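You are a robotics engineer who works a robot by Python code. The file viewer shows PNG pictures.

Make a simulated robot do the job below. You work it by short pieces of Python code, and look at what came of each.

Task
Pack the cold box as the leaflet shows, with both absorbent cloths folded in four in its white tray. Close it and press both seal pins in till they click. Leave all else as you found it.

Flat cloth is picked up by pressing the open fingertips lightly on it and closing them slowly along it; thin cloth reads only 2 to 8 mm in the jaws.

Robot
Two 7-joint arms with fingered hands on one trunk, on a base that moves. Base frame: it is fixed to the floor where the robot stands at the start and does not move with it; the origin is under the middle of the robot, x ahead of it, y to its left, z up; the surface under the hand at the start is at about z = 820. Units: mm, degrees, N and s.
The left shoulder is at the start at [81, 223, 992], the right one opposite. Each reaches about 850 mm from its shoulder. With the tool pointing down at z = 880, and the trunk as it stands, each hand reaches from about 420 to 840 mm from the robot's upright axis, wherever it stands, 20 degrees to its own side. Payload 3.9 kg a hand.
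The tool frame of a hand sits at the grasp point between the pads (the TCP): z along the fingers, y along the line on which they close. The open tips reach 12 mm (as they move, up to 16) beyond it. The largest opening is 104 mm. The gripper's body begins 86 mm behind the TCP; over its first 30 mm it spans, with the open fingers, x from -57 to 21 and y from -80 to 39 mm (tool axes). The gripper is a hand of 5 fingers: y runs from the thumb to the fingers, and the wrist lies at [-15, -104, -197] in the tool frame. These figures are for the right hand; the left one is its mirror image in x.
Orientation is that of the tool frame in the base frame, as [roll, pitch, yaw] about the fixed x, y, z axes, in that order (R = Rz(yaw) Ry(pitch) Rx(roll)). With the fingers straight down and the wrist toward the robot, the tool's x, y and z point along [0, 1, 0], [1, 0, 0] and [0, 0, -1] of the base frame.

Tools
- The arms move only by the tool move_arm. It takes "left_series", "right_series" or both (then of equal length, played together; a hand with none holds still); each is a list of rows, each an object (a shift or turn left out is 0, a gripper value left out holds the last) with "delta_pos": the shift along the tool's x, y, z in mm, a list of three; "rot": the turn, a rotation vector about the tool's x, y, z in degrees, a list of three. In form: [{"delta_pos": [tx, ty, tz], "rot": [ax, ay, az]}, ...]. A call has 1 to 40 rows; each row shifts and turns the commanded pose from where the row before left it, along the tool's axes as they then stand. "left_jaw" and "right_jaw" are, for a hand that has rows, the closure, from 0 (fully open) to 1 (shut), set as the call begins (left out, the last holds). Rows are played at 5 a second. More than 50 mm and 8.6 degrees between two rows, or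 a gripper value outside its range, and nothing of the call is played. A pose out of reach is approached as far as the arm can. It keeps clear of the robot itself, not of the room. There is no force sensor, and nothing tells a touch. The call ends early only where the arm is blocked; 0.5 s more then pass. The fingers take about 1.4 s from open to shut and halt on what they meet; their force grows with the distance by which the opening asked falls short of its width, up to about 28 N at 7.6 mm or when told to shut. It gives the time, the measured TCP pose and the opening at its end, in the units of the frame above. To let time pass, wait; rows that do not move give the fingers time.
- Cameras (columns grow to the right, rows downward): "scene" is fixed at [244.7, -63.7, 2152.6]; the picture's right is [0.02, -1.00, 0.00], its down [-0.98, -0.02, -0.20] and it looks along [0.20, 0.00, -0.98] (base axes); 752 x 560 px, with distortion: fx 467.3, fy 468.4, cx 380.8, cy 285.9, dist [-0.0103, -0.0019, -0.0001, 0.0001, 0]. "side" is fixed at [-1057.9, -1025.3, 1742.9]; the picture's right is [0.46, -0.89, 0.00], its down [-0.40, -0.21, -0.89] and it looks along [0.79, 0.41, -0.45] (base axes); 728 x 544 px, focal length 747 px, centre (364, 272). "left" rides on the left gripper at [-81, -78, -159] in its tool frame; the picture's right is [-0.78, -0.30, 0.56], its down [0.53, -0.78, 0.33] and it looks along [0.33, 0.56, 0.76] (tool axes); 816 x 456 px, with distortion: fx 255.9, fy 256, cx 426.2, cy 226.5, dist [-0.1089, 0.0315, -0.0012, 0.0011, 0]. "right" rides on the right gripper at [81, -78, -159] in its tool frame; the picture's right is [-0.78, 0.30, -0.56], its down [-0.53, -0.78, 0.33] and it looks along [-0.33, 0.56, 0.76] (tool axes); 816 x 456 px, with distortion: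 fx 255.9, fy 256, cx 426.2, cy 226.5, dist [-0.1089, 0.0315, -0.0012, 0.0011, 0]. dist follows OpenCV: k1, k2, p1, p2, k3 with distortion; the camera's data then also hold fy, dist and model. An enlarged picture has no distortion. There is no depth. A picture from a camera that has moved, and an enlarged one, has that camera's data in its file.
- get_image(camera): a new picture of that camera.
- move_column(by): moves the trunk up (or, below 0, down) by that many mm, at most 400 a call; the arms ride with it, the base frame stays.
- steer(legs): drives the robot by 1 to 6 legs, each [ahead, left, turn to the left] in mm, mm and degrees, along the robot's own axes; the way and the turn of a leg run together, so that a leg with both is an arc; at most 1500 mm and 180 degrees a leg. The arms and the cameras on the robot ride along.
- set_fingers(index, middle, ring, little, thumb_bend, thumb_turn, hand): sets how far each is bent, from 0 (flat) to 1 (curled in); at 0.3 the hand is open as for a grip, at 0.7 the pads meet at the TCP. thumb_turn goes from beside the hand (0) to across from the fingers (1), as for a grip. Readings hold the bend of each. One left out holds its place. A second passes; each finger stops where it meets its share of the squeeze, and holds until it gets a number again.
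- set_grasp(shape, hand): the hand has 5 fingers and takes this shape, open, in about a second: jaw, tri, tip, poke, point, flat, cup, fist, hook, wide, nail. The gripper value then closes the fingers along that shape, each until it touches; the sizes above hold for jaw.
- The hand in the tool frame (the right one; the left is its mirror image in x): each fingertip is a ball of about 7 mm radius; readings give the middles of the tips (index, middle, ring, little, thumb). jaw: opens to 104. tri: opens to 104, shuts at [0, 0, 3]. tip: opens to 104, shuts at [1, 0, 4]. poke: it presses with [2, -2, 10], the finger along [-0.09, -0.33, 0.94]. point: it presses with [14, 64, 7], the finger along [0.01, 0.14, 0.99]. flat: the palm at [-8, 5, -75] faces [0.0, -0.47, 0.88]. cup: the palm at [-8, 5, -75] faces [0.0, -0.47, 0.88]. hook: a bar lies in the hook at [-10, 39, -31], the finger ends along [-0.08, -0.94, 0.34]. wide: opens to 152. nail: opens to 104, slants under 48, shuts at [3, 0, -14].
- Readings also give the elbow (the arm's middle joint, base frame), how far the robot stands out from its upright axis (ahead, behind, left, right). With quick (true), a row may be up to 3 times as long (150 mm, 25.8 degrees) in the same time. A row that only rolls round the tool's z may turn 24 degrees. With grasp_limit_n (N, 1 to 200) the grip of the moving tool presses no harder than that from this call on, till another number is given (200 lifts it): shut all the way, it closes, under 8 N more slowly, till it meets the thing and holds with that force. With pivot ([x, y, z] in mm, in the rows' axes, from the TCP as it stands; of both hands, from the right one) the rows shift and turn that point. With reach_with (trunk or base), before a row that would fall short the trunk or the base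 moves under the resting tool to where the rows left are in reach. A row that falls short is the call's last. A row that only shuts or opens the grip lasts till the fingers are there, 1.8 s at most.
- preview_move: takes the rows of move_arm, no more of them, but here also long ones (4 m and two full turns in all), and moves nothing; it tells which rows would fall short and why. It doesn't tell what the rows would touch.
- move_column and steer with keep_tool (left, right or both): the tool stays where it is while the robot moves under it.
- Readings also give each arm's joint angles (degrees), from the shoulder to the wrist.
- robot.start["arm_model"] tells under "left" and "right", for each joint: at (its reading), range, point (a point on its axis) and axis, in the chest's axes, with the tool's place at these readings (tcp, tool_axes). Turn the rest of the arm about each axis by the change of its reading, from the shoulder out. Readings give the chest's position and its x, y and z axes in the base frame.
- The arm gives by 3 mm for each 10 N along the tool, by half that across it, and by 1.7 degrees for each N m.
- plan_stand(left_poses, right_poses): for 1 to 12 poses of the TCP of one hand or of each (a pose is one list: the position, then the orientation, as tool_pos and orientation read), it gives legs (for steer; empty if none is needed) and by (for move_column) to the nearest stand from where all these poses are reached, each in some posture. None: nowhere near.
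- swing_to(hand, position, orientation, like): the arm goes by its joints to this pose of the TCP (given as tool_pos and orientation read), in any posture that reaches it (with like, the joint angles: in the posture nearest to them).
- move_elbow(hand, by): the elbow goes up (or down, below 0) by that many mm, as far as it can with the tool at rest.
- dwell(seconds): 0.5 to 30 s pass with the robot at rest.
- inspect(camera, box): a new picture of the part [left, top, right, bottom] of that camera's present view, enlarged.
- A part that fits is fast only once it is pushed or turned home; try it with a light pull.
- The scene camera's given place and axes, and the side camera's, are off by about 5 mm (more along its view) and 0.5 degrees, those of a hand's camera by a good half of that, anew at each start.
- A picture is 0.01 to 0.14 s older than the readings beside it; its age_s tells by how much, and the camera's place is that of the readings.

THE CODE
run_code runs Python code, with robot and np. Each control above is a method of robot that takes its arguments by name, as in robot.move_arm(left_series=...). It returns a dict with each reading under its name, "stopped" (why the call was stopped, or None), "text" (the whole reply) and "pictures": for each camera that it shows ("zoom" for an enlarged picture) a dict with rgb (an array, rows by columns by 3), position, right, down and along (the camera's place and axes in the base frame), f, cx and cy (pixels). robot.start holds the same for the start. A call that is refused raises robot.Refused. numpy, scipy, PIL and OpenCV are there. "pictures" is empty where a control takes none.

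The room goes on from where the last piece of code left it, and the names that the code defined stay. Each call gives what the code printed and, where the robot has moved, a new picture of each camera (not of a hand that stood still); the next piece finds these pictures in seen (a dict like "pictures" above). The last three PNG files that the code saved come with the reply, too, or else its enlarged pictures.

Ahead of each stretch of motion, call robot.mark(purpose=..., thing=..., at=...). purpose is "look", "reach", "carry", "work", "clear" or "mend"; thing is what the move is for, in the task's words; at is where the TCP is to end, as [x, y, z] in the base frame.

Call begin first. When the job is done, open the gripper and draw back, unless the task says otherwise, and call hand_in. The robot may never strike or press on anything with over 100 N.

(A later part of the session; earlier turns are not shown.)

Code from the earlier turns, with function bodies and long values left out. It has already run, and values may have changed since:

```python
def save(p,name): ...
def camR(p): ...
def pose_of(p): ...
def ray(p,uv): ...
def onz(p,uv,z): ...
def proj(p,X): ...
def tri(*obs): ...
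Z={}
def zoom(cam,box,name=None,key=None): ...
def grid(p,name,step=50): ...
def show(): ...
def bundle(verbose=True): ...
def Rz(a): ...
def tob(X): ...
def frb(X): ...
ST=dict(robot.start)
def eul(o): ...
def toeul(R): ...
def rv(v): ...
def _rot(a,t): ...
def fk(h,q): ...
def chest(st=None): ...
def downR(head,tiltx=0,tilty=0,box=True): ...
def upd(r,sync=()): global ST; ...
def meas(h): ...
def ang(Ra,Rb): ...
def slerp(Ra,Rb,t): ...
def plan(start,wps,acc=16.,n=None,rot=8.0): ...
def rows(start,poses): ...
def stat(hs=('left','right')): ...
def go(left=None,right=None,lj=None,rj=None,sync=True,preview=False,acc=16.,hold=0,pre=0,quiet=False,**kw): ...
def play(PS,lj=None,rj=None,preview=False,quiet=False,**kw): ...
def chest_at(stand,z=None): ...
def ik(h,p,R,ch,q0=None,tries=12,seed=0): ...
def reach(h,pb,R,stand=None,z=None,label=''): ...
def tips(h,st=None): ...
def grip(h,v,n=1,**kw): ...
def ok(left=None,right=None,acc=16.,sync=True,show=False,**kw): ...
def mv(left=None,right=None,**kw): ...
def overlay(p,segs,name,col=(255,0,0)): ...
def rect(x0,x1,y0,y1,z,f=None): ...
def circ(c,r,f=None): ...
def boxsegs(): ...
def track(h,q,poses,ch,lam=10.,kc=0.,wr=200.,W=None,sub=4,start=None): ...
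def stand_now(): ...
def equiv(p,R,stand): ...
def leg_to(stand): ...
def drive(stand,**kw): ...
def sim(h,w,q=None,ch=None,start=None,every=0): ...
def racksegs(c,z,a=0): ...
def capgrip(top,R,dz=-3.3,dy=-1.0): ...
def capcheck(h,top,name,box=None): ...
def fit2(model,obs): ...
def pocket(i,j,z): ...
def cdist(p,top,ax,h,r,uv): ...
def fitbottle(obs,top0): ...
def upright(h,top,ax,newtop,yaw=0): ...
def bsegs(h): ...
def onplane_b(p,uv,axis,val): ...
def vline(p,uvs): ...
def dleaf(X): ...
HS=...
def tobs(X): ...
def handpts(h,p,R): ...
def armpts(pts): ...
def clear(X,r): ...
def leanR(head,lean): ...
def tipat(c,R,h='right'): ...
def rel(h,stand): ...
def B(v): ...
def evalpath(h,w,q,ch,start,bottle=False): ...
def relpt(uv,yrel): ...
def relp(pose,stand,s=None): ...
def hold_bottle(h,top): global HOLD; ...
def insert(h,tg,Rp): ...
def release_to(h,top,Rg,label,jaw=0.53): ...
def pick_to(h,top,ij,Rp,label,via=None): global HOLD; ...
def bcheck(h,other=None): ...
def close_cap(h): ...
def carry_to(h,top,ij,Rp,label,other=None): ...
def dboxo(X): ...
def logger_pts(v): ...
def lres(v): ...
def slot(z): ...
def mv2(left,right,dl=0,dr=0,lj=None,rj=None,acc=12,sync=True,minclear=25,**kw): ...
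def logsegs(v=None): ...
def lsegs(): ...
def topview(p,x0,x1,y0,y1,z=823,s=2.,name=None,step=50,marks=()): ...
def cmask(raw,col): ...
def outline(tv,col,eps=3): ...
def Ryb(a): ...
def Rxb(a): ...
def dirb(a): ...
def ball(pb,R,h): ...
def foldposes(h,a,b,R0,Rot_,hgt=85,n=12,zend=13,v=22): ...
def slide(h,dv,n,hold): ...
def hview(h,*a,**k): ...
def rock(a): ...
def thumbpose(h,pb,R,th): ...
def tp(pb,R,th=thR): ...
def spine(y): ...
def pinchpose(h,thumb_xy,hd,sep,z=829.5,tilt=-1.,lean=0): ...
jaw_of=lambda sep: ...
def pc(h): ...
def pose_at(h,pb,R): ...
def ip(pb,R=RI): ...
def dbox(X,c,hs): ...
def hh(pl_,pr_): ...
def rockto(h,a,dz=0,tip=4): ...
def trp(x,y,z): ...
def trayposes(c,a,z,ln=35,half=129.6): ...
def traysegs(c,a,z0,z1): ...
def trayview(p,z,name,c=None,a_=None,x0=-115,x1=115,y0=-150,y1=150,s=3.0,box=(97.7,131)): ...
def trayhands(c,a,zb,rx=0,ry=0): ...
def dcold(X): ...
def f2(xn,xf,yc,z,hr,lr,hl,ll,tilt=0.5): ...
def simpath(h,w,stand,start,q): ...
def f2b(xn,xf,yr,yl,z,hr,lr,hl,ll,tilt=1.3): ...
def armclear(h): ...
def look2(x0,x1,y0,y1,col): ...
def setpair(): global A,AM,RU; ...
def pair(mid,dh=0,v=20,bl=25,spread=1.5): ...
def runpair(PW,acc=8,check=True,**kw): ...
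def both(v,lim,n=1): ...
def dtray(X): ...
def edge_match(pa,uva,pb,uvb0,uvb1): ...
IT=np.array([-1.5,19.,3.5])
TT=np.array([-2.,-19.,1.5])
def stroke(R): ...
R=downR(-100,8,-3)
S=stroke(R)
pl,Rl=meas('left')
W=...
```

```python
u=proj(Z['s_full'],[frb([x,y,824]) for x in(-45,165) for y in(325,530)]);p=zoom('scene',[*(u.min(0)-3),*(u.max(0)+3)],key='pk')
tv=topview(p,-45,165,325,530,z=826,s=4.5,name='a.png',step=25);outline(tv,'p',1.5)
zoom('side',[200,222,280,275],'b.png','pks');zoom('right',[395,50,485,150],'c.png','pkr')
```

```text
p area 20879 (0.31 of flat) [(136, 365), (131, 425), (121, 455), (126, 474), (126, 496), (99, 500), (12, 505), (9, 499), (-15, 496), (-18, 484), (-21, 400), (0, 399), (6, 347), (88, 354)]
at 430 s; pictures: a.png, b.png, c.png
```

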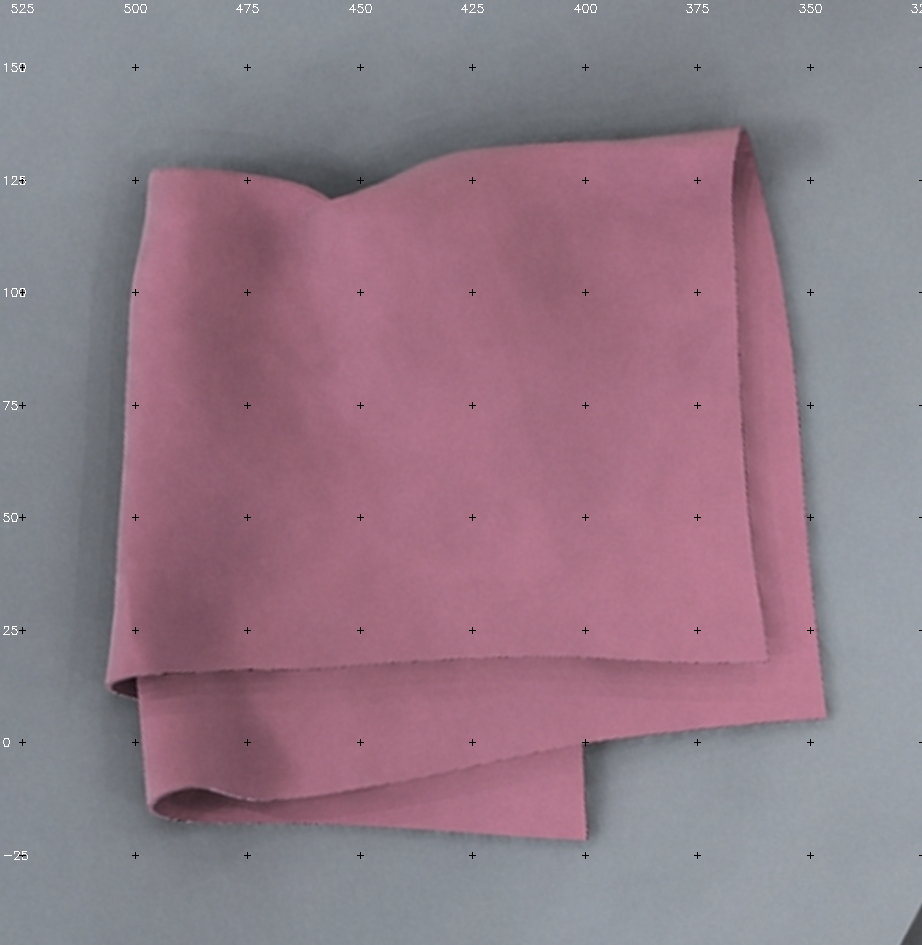

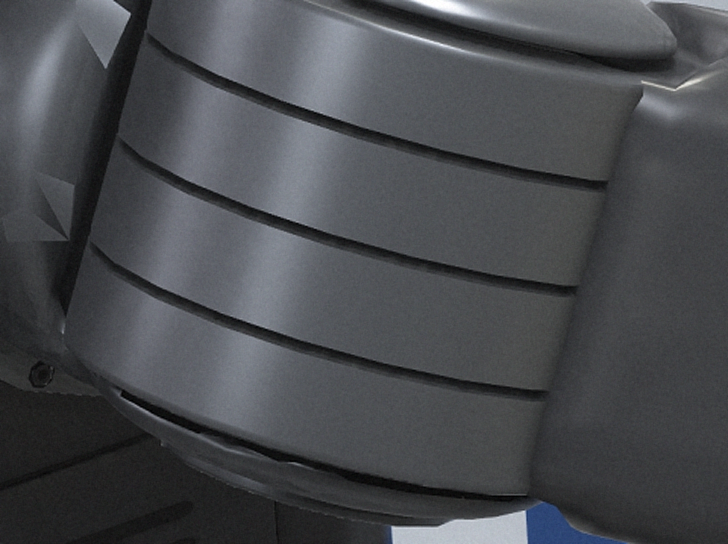

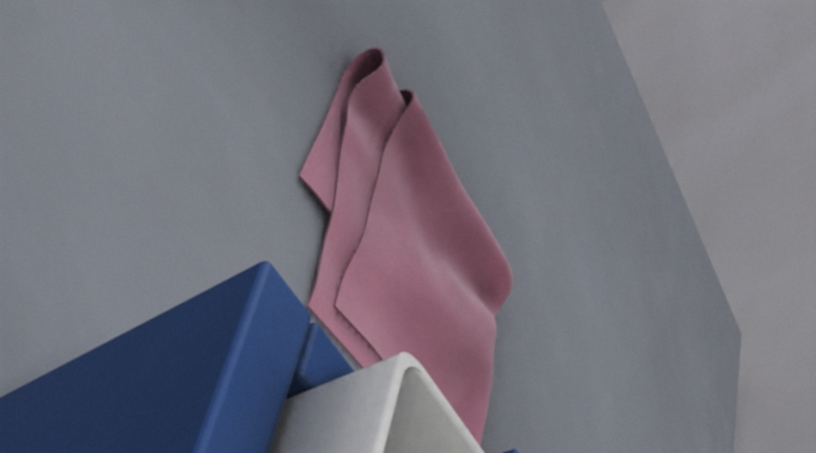

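```python
SP=(-420,215,-2.5)
RE=downR(-88,0.9,-8)
E0=(ball([55,369,826.7],RE,'left'),RE)
up=(E0[0]+[0,0,245],RE)
upnow=relp(up,tuple(stand_now()),SP)
pl,Rl=meas('left');pr,Rr=meas('right')
WL=[(pl+[0,0,50],Rl,25,30),(upnow[0],upnow[1],40)]
WR=[(pr+[0,0,8],Rr,5,4),(pr+[0,0,60],Rr,20,25),(frb([-95,-45,1075]),Rr,30)]
print(tob(upnow[0]))
ql,_=simpath('left',WL,tuple(stand_now()),meas('left'),ST['left_joint angles']);qr,_=simpath('right',WR,tuple(stand_now()),meas('right'),ST['right_joint angles'])
print(hh(upnow,(WR[-1][0],Rr)))
# later left path from SP
WW=[(E0[0],RE,30,0.0001),(ball([55,470,980],RE,'left'),RE,25),(ball([55,610,1095],RE,'left'),RE,25),(ball([55,345,832],RE,'left'),RE,25)]
simpath('left',WW,SP,up,ql);
```

```text
[  23.9  133.6 1075.1]
   left n 10 hand-box 12 arm-box 183 err 0.1 margins [ 78.  31.  59.  52.  43.  37. 119.] end q [ 90.  46. -83.  83. 121. -78. -47.] elb [-180.  414. 1232.]
   right n 9 hand-box -28 arm-box 124 err 0.1 margins [ 94.  46.  69.  14.  99.  40. 169.] end q [ 76.  34. -68. 130.  65. -75.   3.] elb [-184. -422. 1170.]
122.18370207173209
   left n 41 hand-box 122 arm-box 233 err 0.1 margins [80. 61. 58. 60. 41. 17. 98.] end q [ 67.  38. -89.  72. 114. -58. -63.] elb [-141.  612. 1126.]
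at 430 s; pictures: none, as the robot has not moved
```

```python
robot.mark(purpose='clear',thing='yellow absorbent cloth',at=[float(v) for v in WR[-1][0]])
r=mv2(WL,WR,dl=0,dr=3,rj=jaw_of(40),lj=jaw_of(45),acc=10)
robot.mark(purpose='mend',thing='pink absorbent cloth',at=[float(v) for v in E0[0]])
drive(SP)
zoom('scene',[360,265,525,405],'a.png')
zoom('left',[370,190,560,360],'b.png')
```

```text
rows 12 hand-hand clearance 41
left base [ 409.2  -95.2 1075.5] box [  23.4  134.6 1075.5] ori [-179.     8.1  -14. ] | off cmd [-0.2  1.   0.4] 0.1 deg | w 28.4 tip [0.58, 0.93, 0.95, 0.96, 0.59, 1.0] 
   q [89.7, 46.7, -81.2, 84.8, 119.8, -78.5, -45.6] elbow(box) [-180.1  416.3 1230. ]
right base [ 246.  -234.5 1074.6] box [ -94.6  -44.6 1074.6] ori [-179.    21.6  154.2] | off cmd [ 0.4  0.3 -0.4] 0.1 deg | w 24.9 tip [0.6, 0.93, 0.95, 0.96, 0.61, 1.0] 
   q [76.0, 33.4, -66.8, 130.7, 65.1, -76.2, 3.6] elbow(box) [-181.5 -421.  1166. ]
t 433.3 robot(box) [-452.1  -20.3] -2.5 chest [-114.3, -102.6, 1229.8] stopped None
leg [21.8, 236.5, -0.0]
{}
left base [ 506.7  123.  1075. ] box [  56.5  371.2 1075. ] ori [-179.     8.1  -13.9] | off cmd [0. 0. 0.] 0.0 deg | w 28.4 tip [0.58, 0.93, 0.95, 0.96, 0.59, 1.0] 
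   q [89.7, 46.6, -81.2, 84.7, 119.8, -78.5, -45.6] elbow(box) [-147.2  651.7 1230. ]
right base [ 343.5  -15.4 1074.7] box [ -61.9  193.  1074.7] ori [-178.9   21.6  154.2] | off cmd [0. 0. 0.] 0.0 deg | w 24.9 tip [0.6, 0.93, 0.95, 0.96, 0.61, 1.0] 
   q [76.0, 33.2, -66.9, 130.6, 65.1, -76.3, 3.7] elbow(box) [-146.9 -184.1 1166. ]
t 435.7 robot(box) [-420.4  219.8] -2.5 chest [-17.0, 115.4, 1229.8] stopped None
at 436 s; pictures: scene, right, left, side, a.png, b.png
```

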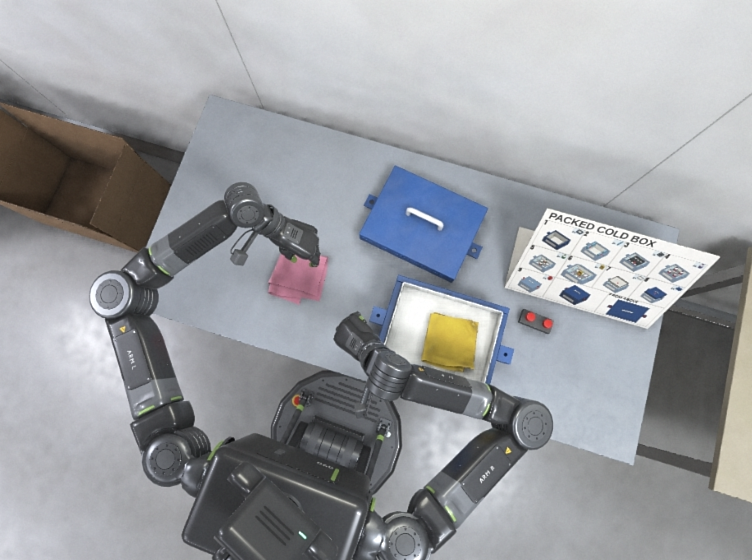

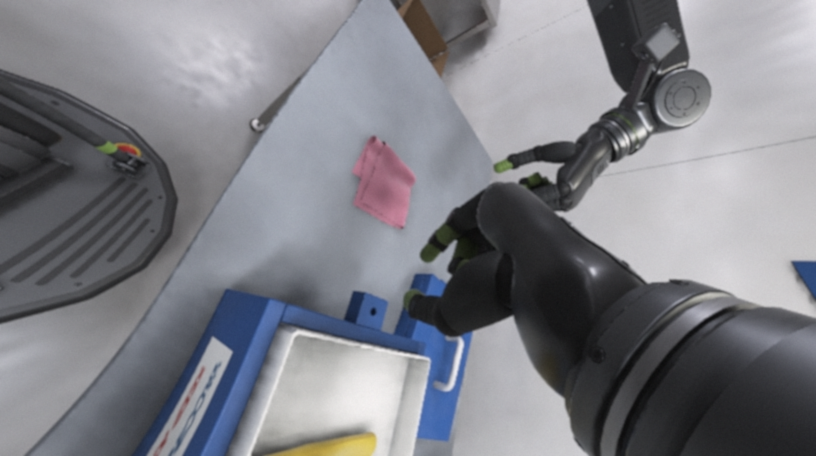

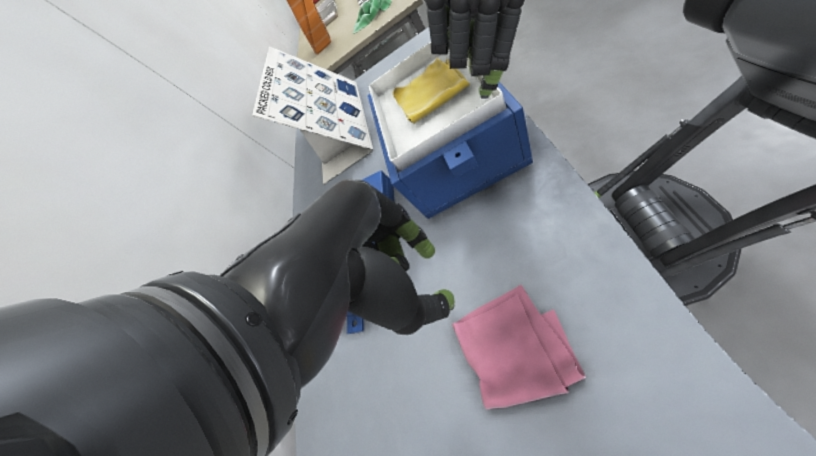

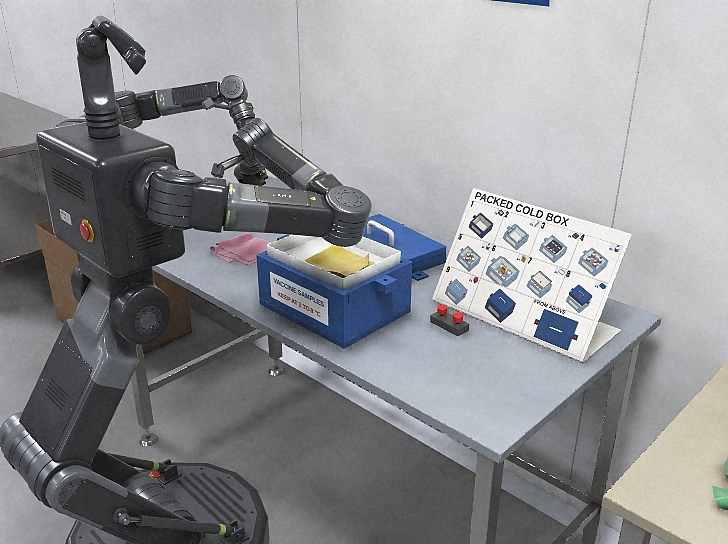

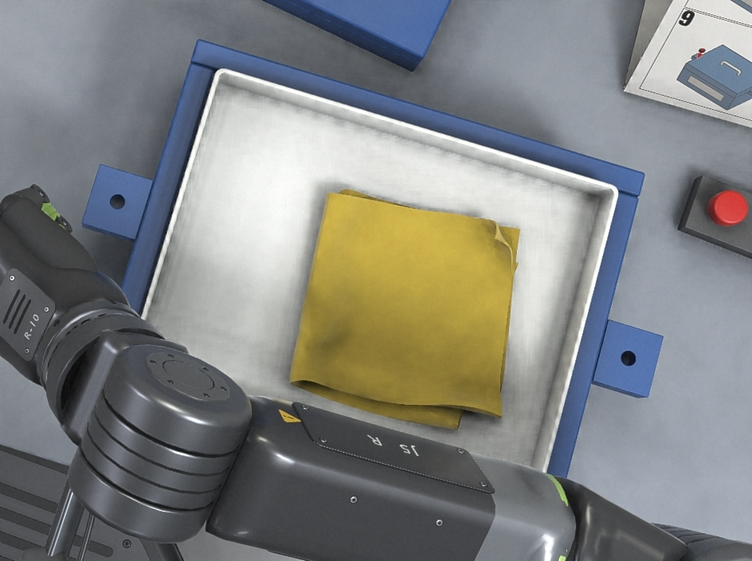

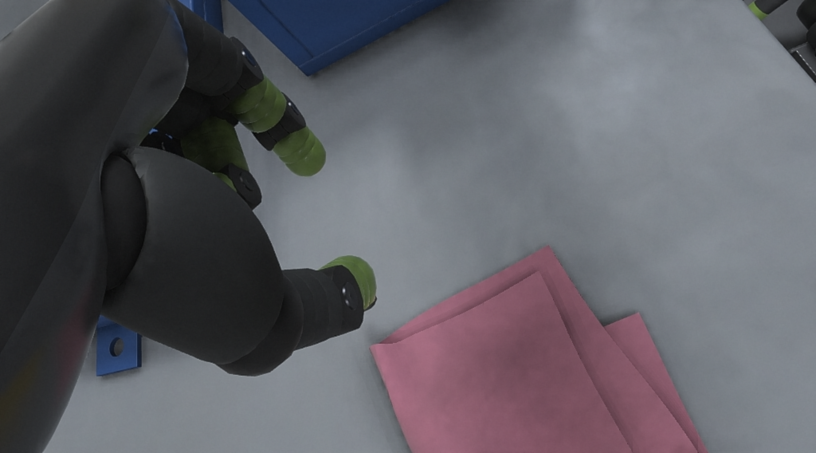

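```python
ft=np.array(ST['left_fingertips']);print(ft[[0,4]])
for tl in(1,2,3,4):
    R=downR(-88,tl,-8);print(tl,(R@(ft[4]-ft[0]))[2].round(1))
RE=downR(-88,3.2,-8)
E0=(pose_at('left',[54,367,825.5],RE),RE)
r=mv(left=[(E0[0]+[0,0,50],RE,42,20),(E0[0]+[0,0,12],RE,14)])
print(tobs(tips('left'))[[0,4]].round(1))
p=dict(robot.get_image(camera='left')['pictures']['left']);p['name']='left'
topview(p,-40,150,320,470,z=824,s=4,name='a.png',step=25,marks=list(tobs(tips('left'))[[0,4]]))
zoom('left',[380,190,580,350],'b.png')
```

```text
[[ -0.5  22.2   4.6]
 [ -0.1 -23.3   3.3]]
1 2.0
2 2.8
3 3.6
4 4.4
left base [503.4 117.4 841.9] box [ 54.9 365.  841.9] ori [-177.1    7.9  -13.7] | off cmd [-0.4 -1.3  0.6] 0.3 deg | w 28.4 tip [0.58, 0.93, 0.95, 0.96, 0.59, 1.0] 
   q [67.8, 40.8, -87.2, 75.2, 111.1, -60.2, -60.7] elbow(box) [-147.   625.8 1130. ]
t 438.4 robot(box) [-420.5  219.8] -2.5 chest [-17.5, 114.1, 1229.5] stopped None
[[ 54.5 343.  836.3]
 [ 53.5 388.4 839.8]]
at 438 s; pictures: scene, left, side, a.png, b.png
```

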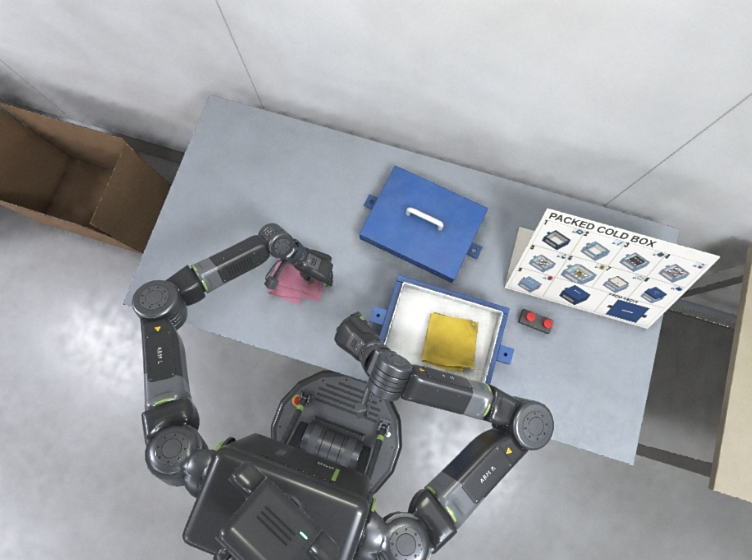

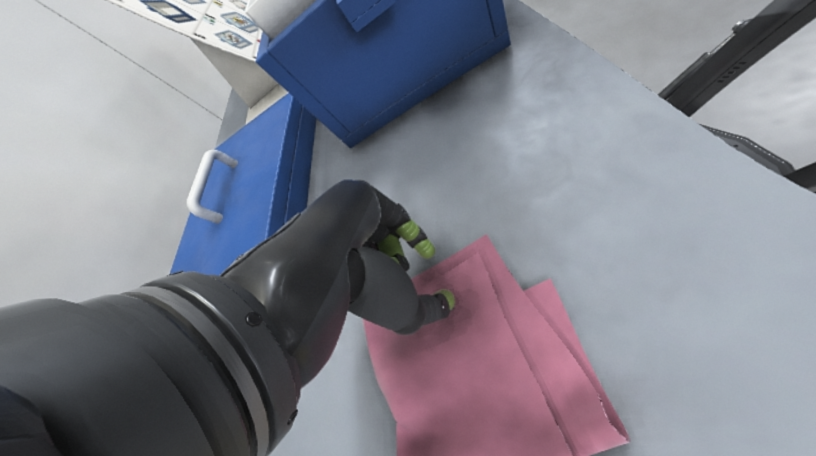

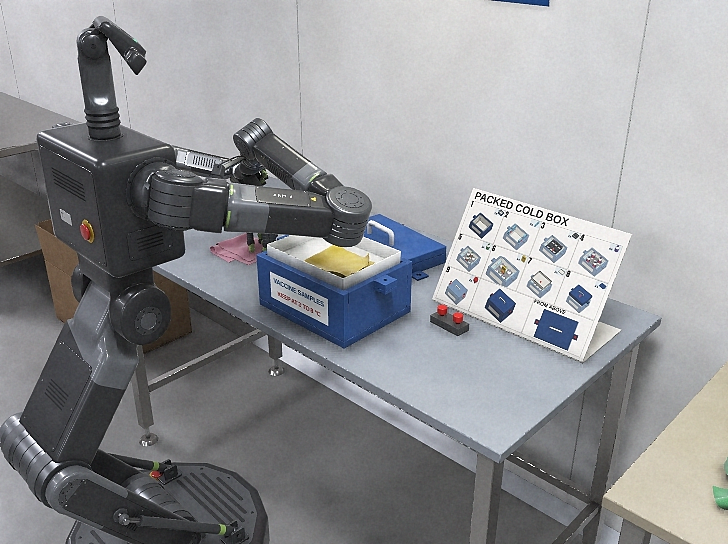

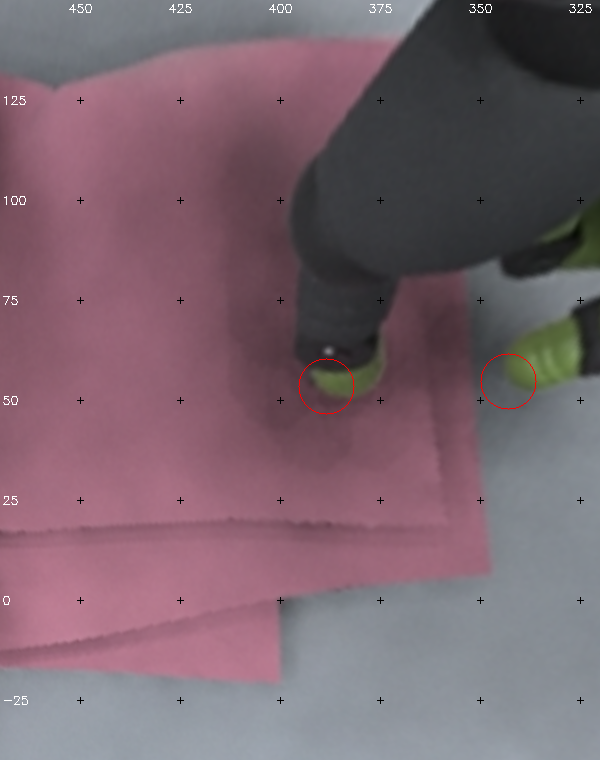

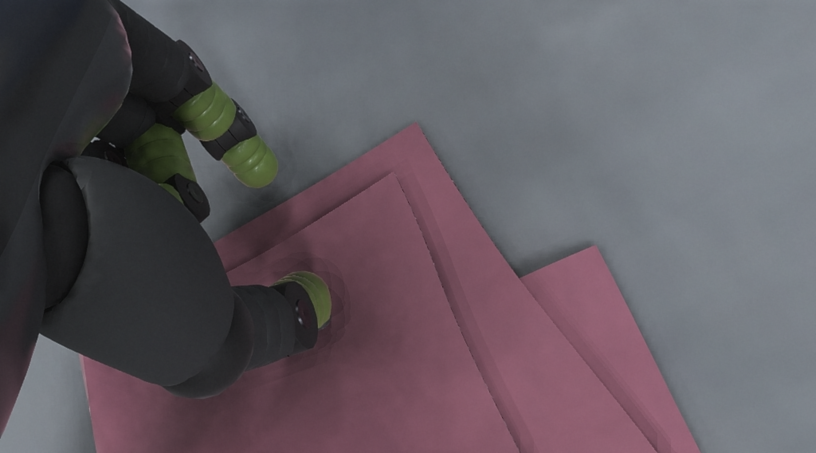

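```python
RE=downR(-88,5.2,-8)
E0=(pose_at('left',[56,378,827.0],RE),RE)
r=mv(left=[(E0[0]+[0,0,9],RE,10,3),(E0[0],RE,6)])
print(tobs(tips('left'))[[0,4]].round(1))
r=grip('left',0.88,grasp_limit_n=7.9)
t_=tobs(tips('left'))[[0,4]];print(t_.round(1),np.linalg.norm(t_[0]-t_[1]))
p=dict(robot.get_image(camera='left')['pictures']['left']);p['name']='left'
topview(p,-40,150,320,470,z=824,s=4,name='a.png',step=25,marks=list(t_))
zoom('left',[380,190,580,350],'b.png')
```

```text
left base [508.9 128.2 834.2] box [ 57.1 376.9 834.2] ori [-174.8    8.1  -13.4] | off cmd [ 0.2 -0.3  3.4] 0.1 deg | w 28.8 tip [0.59, 0.93, 0.95, 0.96, 0.59, 1.0] 
   q [67.8, 40.4, -87.7, 73.3, 109.8, -61.4, -61.0] elbow(box) [-145.2  623.2 1129. ]
t 439.5 robot(box) [-420.5  219.8] -2.5 chest [-18.4, 114.0, 1229.5] stopped None
[[ 57.8 356.1 828.1]
 [ 55.8 400.3 833.1]]
left w 16.1 [0.65, 0.93, 0.95, 0.96, 0.64, 1.0] [[-1.1, 13.5, 4.3], [9.2, -3.7, -48.1], [25.6, -7.4, -56.0], [36.7, -7.9, -62.1], [0.1, -13.5, 2.9]] pos [509.2, 128.0, 833.5] None t 440.3
[[ 56.2 363.6 828.2]
 [ 56.7 390.4 831.8]] 27.062889720057598
at 441 s; pictures: scene, left, side, a.png, b.png
```

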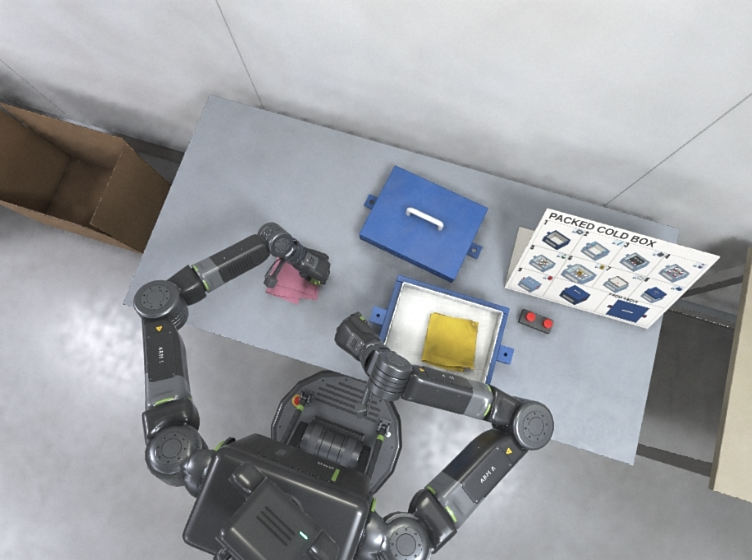

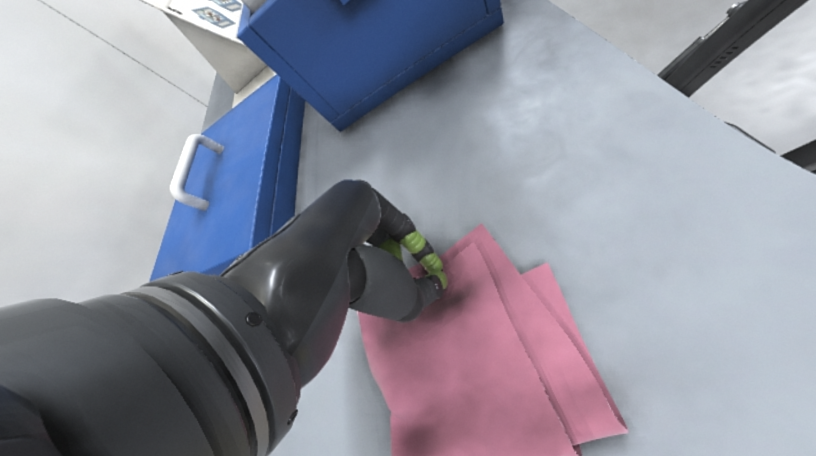

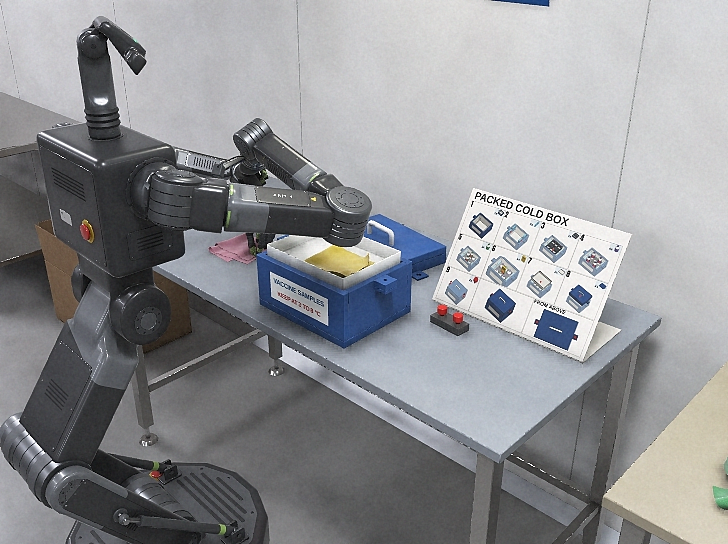

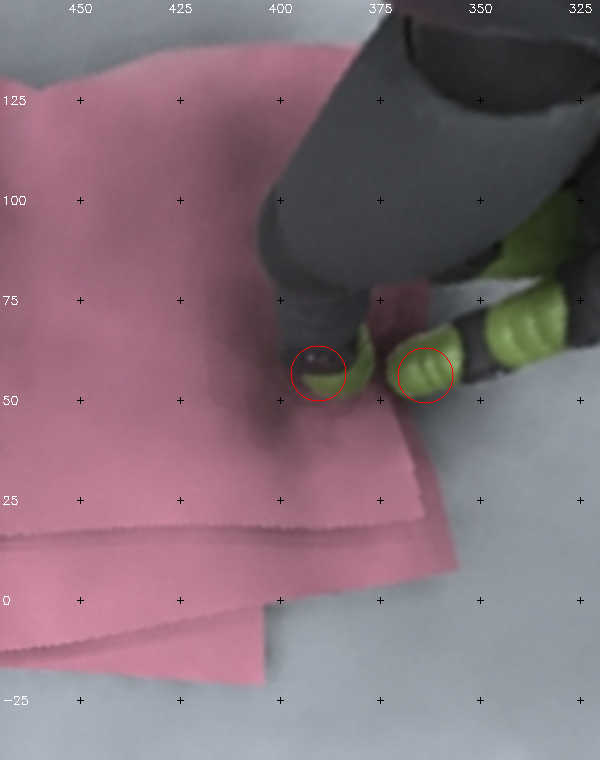

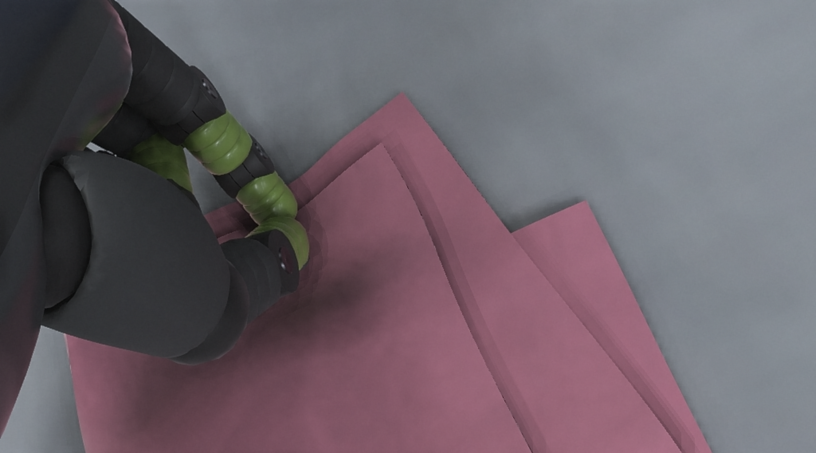

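```python
zoom('left',[400,225,500,310],'b.png')
u=proj(Z['s_full'],[frb([x,y,824]) for x in(-45,165) for y in(325,530)]);p=zoom('scene',[*(u.min(0)-3),*(u.max(0)+3)],key='pk')
tv=topview(p,-45,165,325,530,z=824,s=4,name='a.png',step=25,marks=list(t_))
zoom('right',[340,140,430,235],'c.png')
```

```text
at 441 s; pictures: b.png, a.png, c.png
```

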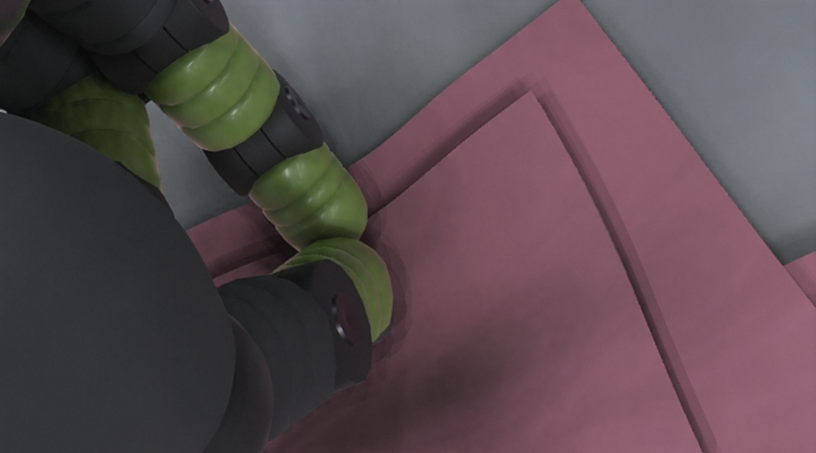

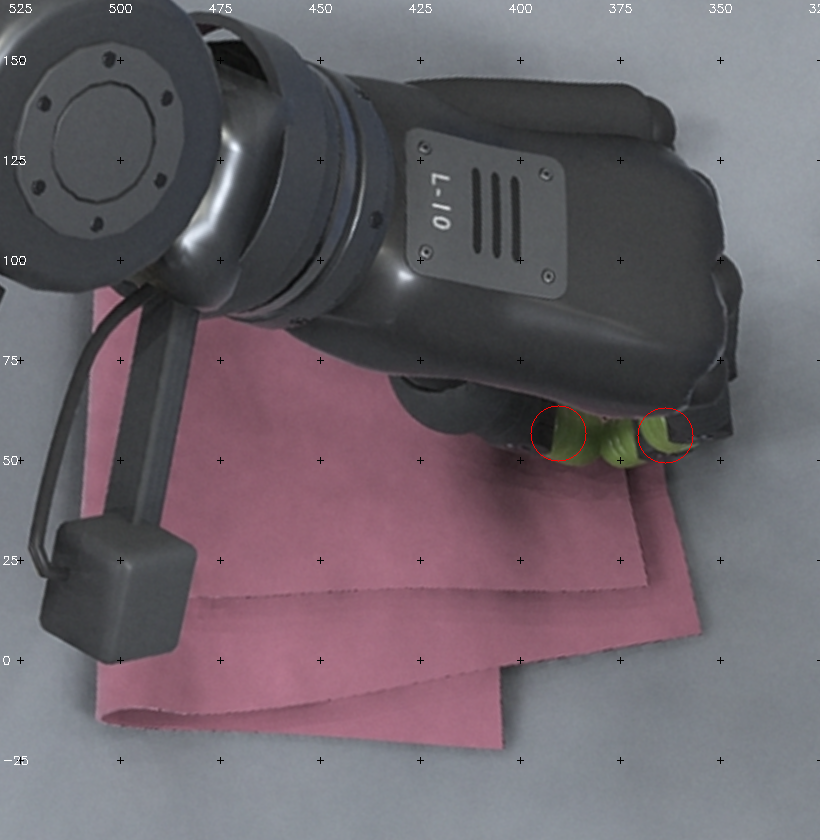

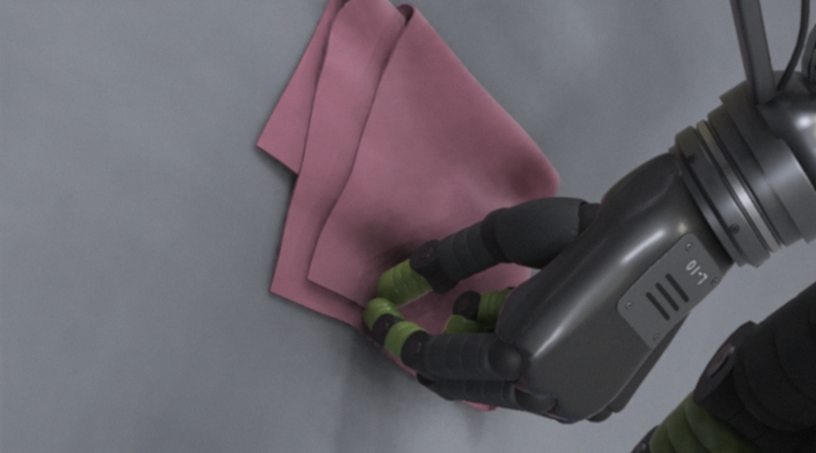

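```python
r=grip('left',jaw_of(58))
r=upd(robot.dwell(seconds=0.5),('left',)) if False else r
t_=tobs(tips('left'))[[0,4]];print(t_.round(1),np.linalg.norm(t_[0]-t_[1]))
u=proj(Z['s_full'],[frb([x,y,824]) for x in(-45,165) for y in(325,530)]);p=zoom('scene',[*(u.min(0)-3),*(u.max(0)+3)],key='pk')
tv=topview(p,-45,165,325,530,z=824,s=4,name='a.png',step=25,marks=list(t_))
zoom('left',[380,190,580,350],'b.png');zoom('right',[340,140,430,235],'c.png')
g=robot.get_image(camera='left');print([k for k in g])
```

```text
left w 38.5 [0.56, 0.94, 0.97, 0.98, 0.58, 1.0] [[0.1, 24.2, 2.6], [7.2, -3.2, -49.7], [25.0, -6.6, -58.8], [36.1, -7.9, -64.4], [-0.1, -20.9, 2.0]] pos [509.3, 127.8, 834.1] None t 442.6
[[ 58.2 352.7 829.4]
 [ 56.5 397.5 833.9]] 45.10443437179985
['stopped', 'text', 'taken', 'pictures']
at 443 s; pictures: scene, left, side, a.png, b.png, c.png
```

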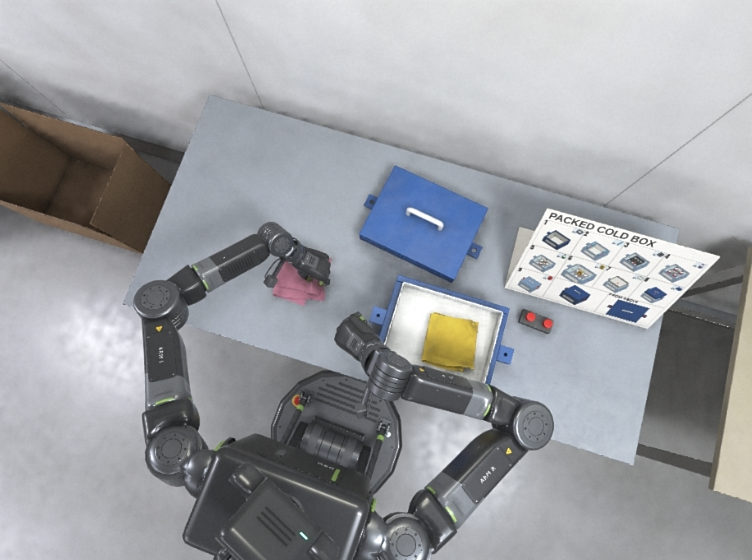

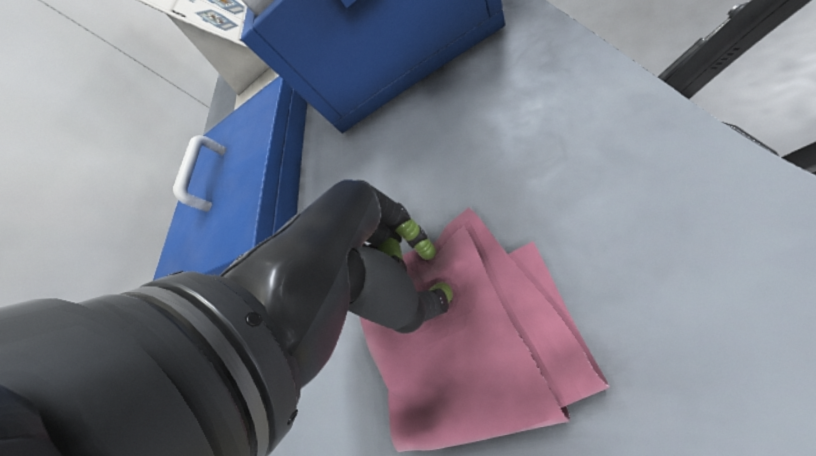

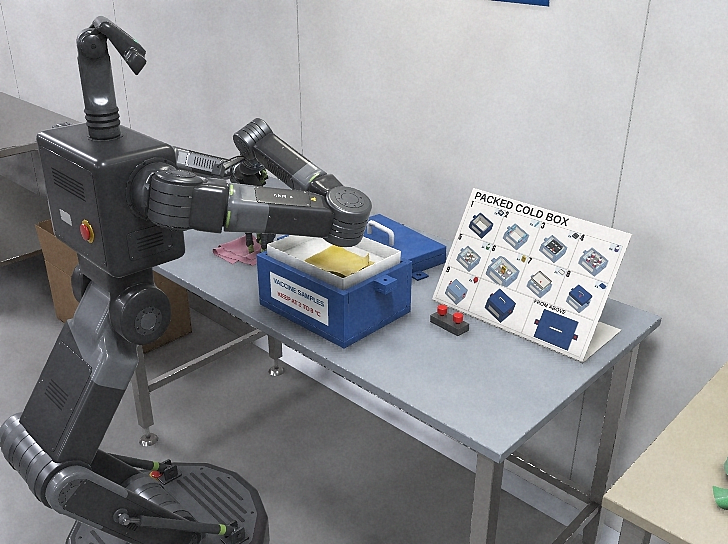

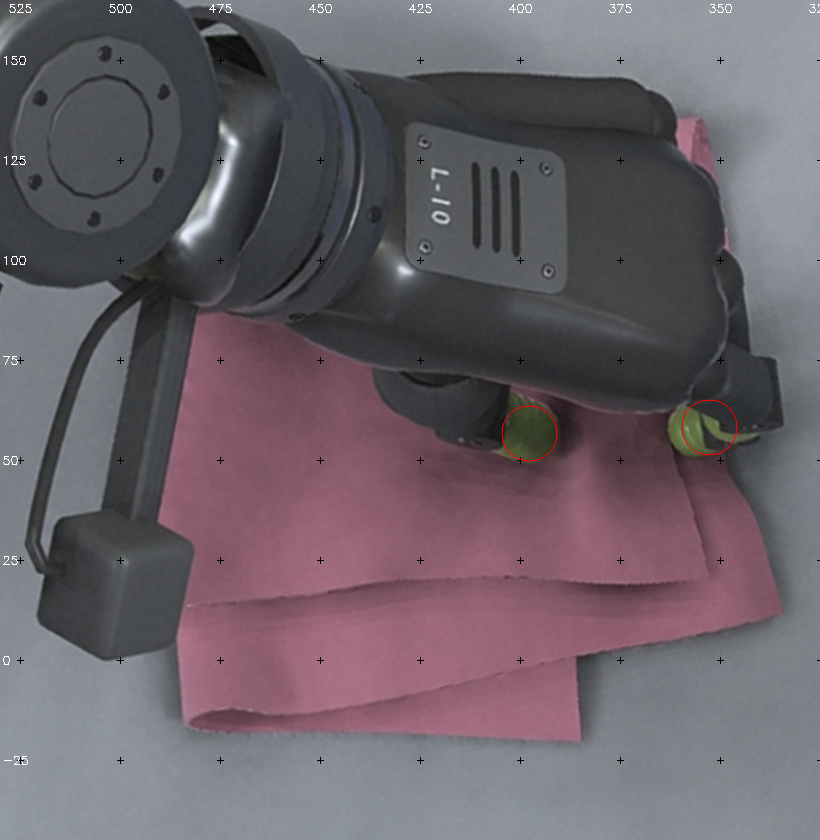

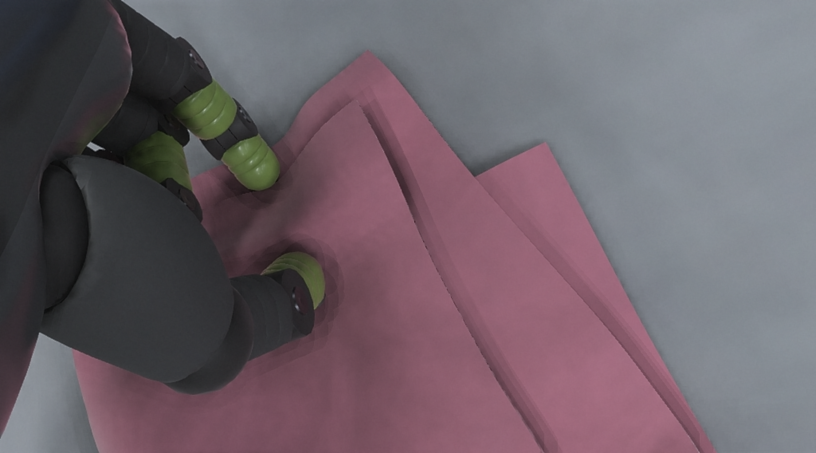

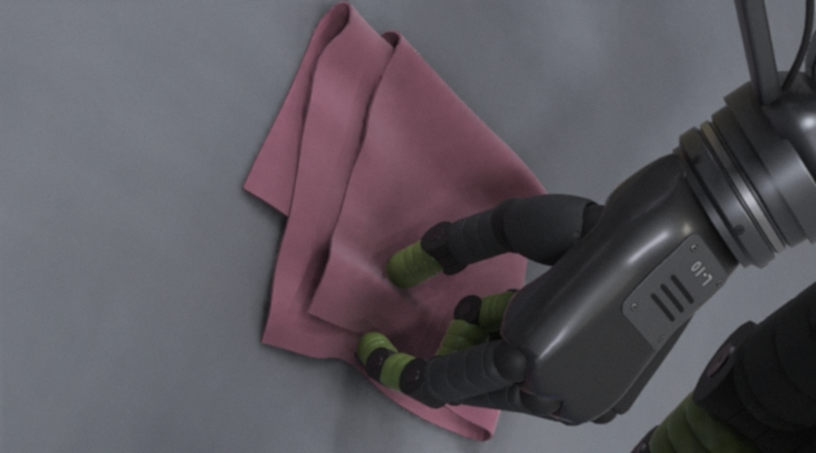

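```python
P1=rockto('left',-1.2,0,tip=0)
r=go(left=[(P1[0],P1[1],5)],sync=False,lj=0.86,grasp_limit_n=7.9,hold=3)
t_=tobs(tips('left'))[[0,4]];print(t_.round(1),np.linalg.norm(t_[0]-t_[1]))
u=proj(Z['s_full'],[frb([x,y,824]) for x in(-45,165) for y in(325,530)]);p=zoom('scene',[*(u.min(0)-3),*(u.max(0)+3)],key='pk')
tv=topview(p,-45,165,325,530,z=824,s=4,name='a.png',step=25,marks=list(t_))
zoom('left',[380,190,580,350],'b.png');zoom('right',[340,140,430,235],'c.png')
```

```text
left base [509.3 129.2 832.6] box [ 57.2 377.9 832.6] ori [-175.6    7.9  -13.6] | off cmd [0.6 0.6 2.3] 0.4 deg | w 15.6 tip [0.68, 1.0, 1.0, 1.0, 0.66, 1.0] 
   q [67.2, 40.7, -87.2, 73.2, 110.3, -61.1, -62.0] elbow(box) [-147.6  624.5 1127. ]
t 444.6 robot(box) [-420.5  219.8] -2.5 chest [-18.1, 114.3, 1229.5] stopped None
[[ 57.1 367.3 830.4]
 [ 55.3 384.3 832.4]] 17.256303196223683
at 445 s; pictures: scene, left, side, a.png, b.png, c.png
```

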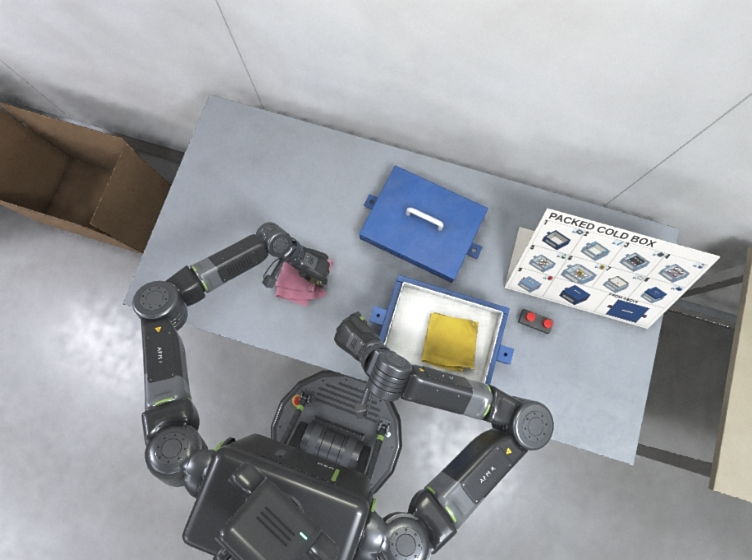

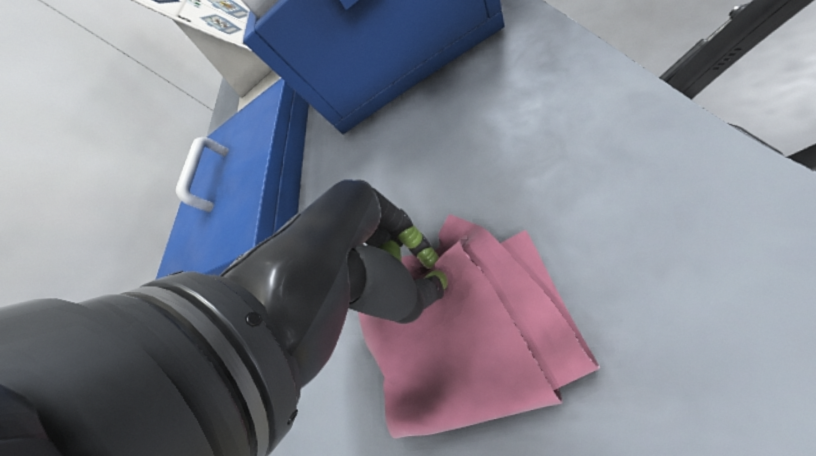

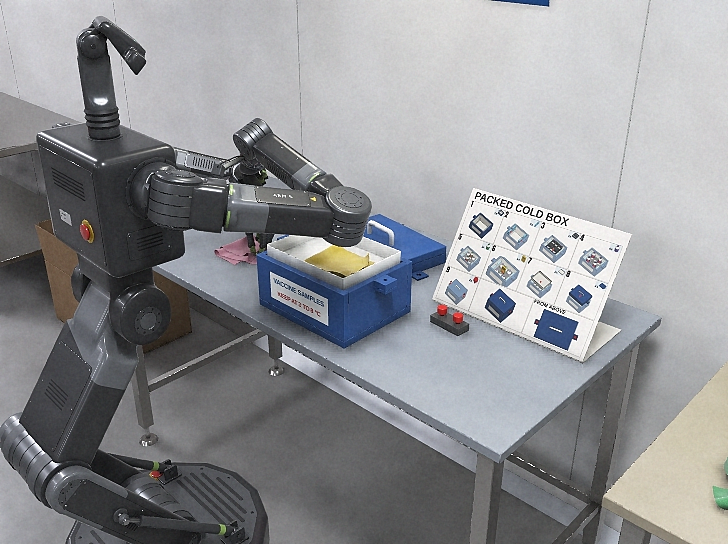

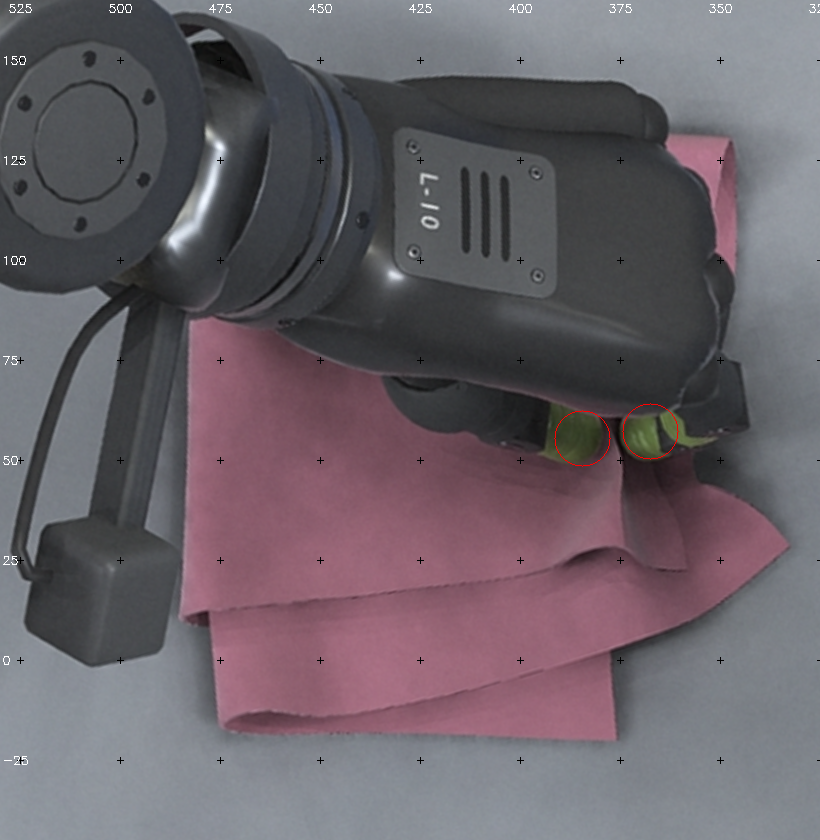

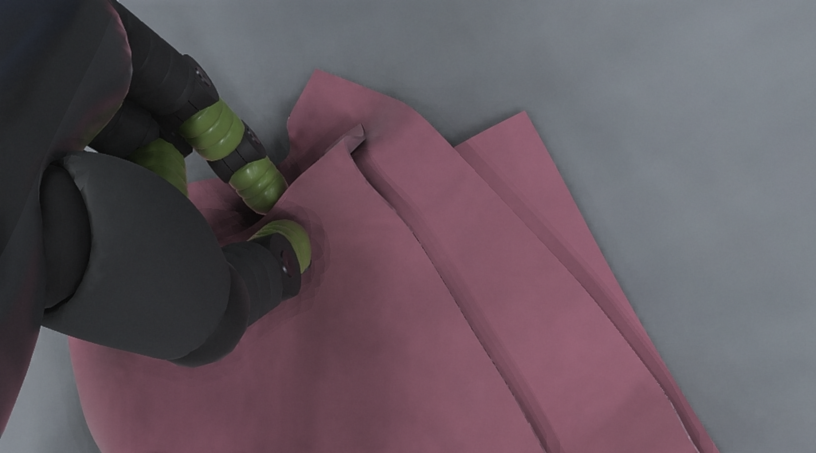

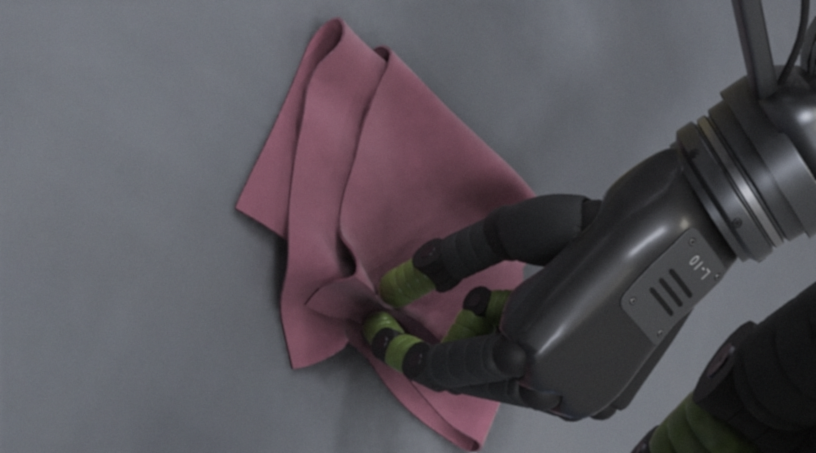

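```python
r=grip('left',1.0,grasp_limit_n=9)
t_=tobs(tips('left'))[[0,4]];print(t_.round(1),np.linalg.norm(t_[0]-t_[1]))
RE=meas('left')[1];c=pc('left')
r=mv(left=[(pose_at('left',c+[0,3,18],RE),RE,8,8),(pose_at('left',c+[0,25,65],RE),RE,18)],acc=8)
t_=tobs(tips('left'))[[0,4]];print(t_.round(1),np.linalg.norm(t_[0]-t_[1]))
zoom('left',[380,190,580,350],'b.png');zoom('right',[340,130,440,235],'c.png')
```

```text
left w 11.9 [0.68, 1.0, 1.0, 1.0, 0.67, 1.0] [[-1.5, 9.8, 2.1], [7.8, -3.3, -57.8], [25.0, -5.3, -66.0], [36.9, -4.6, -70.6], [0.1, -6.1, 0.8]] pos [509.6, 129.0, 832.8] None t 445.3
[[ 56.1 368.1 830.2]
 [ 57.4 384.  832.5]] 16.033090781256213
left base [516.2 153.3 895.4] box [ 57.2 403.  895.4] ori [-175.6    8.   -13.6] | off cmd [-0.3  0.3 -2.4] 0.0 deg | w 11.4 tip [0.69, 1.0, 1.0, 1.0, 0.68, 1.0] 
   q [73.1, 46.4, -86.3, 79.0, 112.4, -66.5, -59.3] elbow(box) [-157.1  649.9 1159. ]
t 447.1 robot(box) [-420.5  219.8] -2.5 chest [-17.6, 114.4, 1229.9] stopped None
[[ 55.7 393.3 892.8]
 [ 57.  409.1 895.1]] 16.03309078125616
at 447 s; pictures: scene, left, side, b.png, c.png
```

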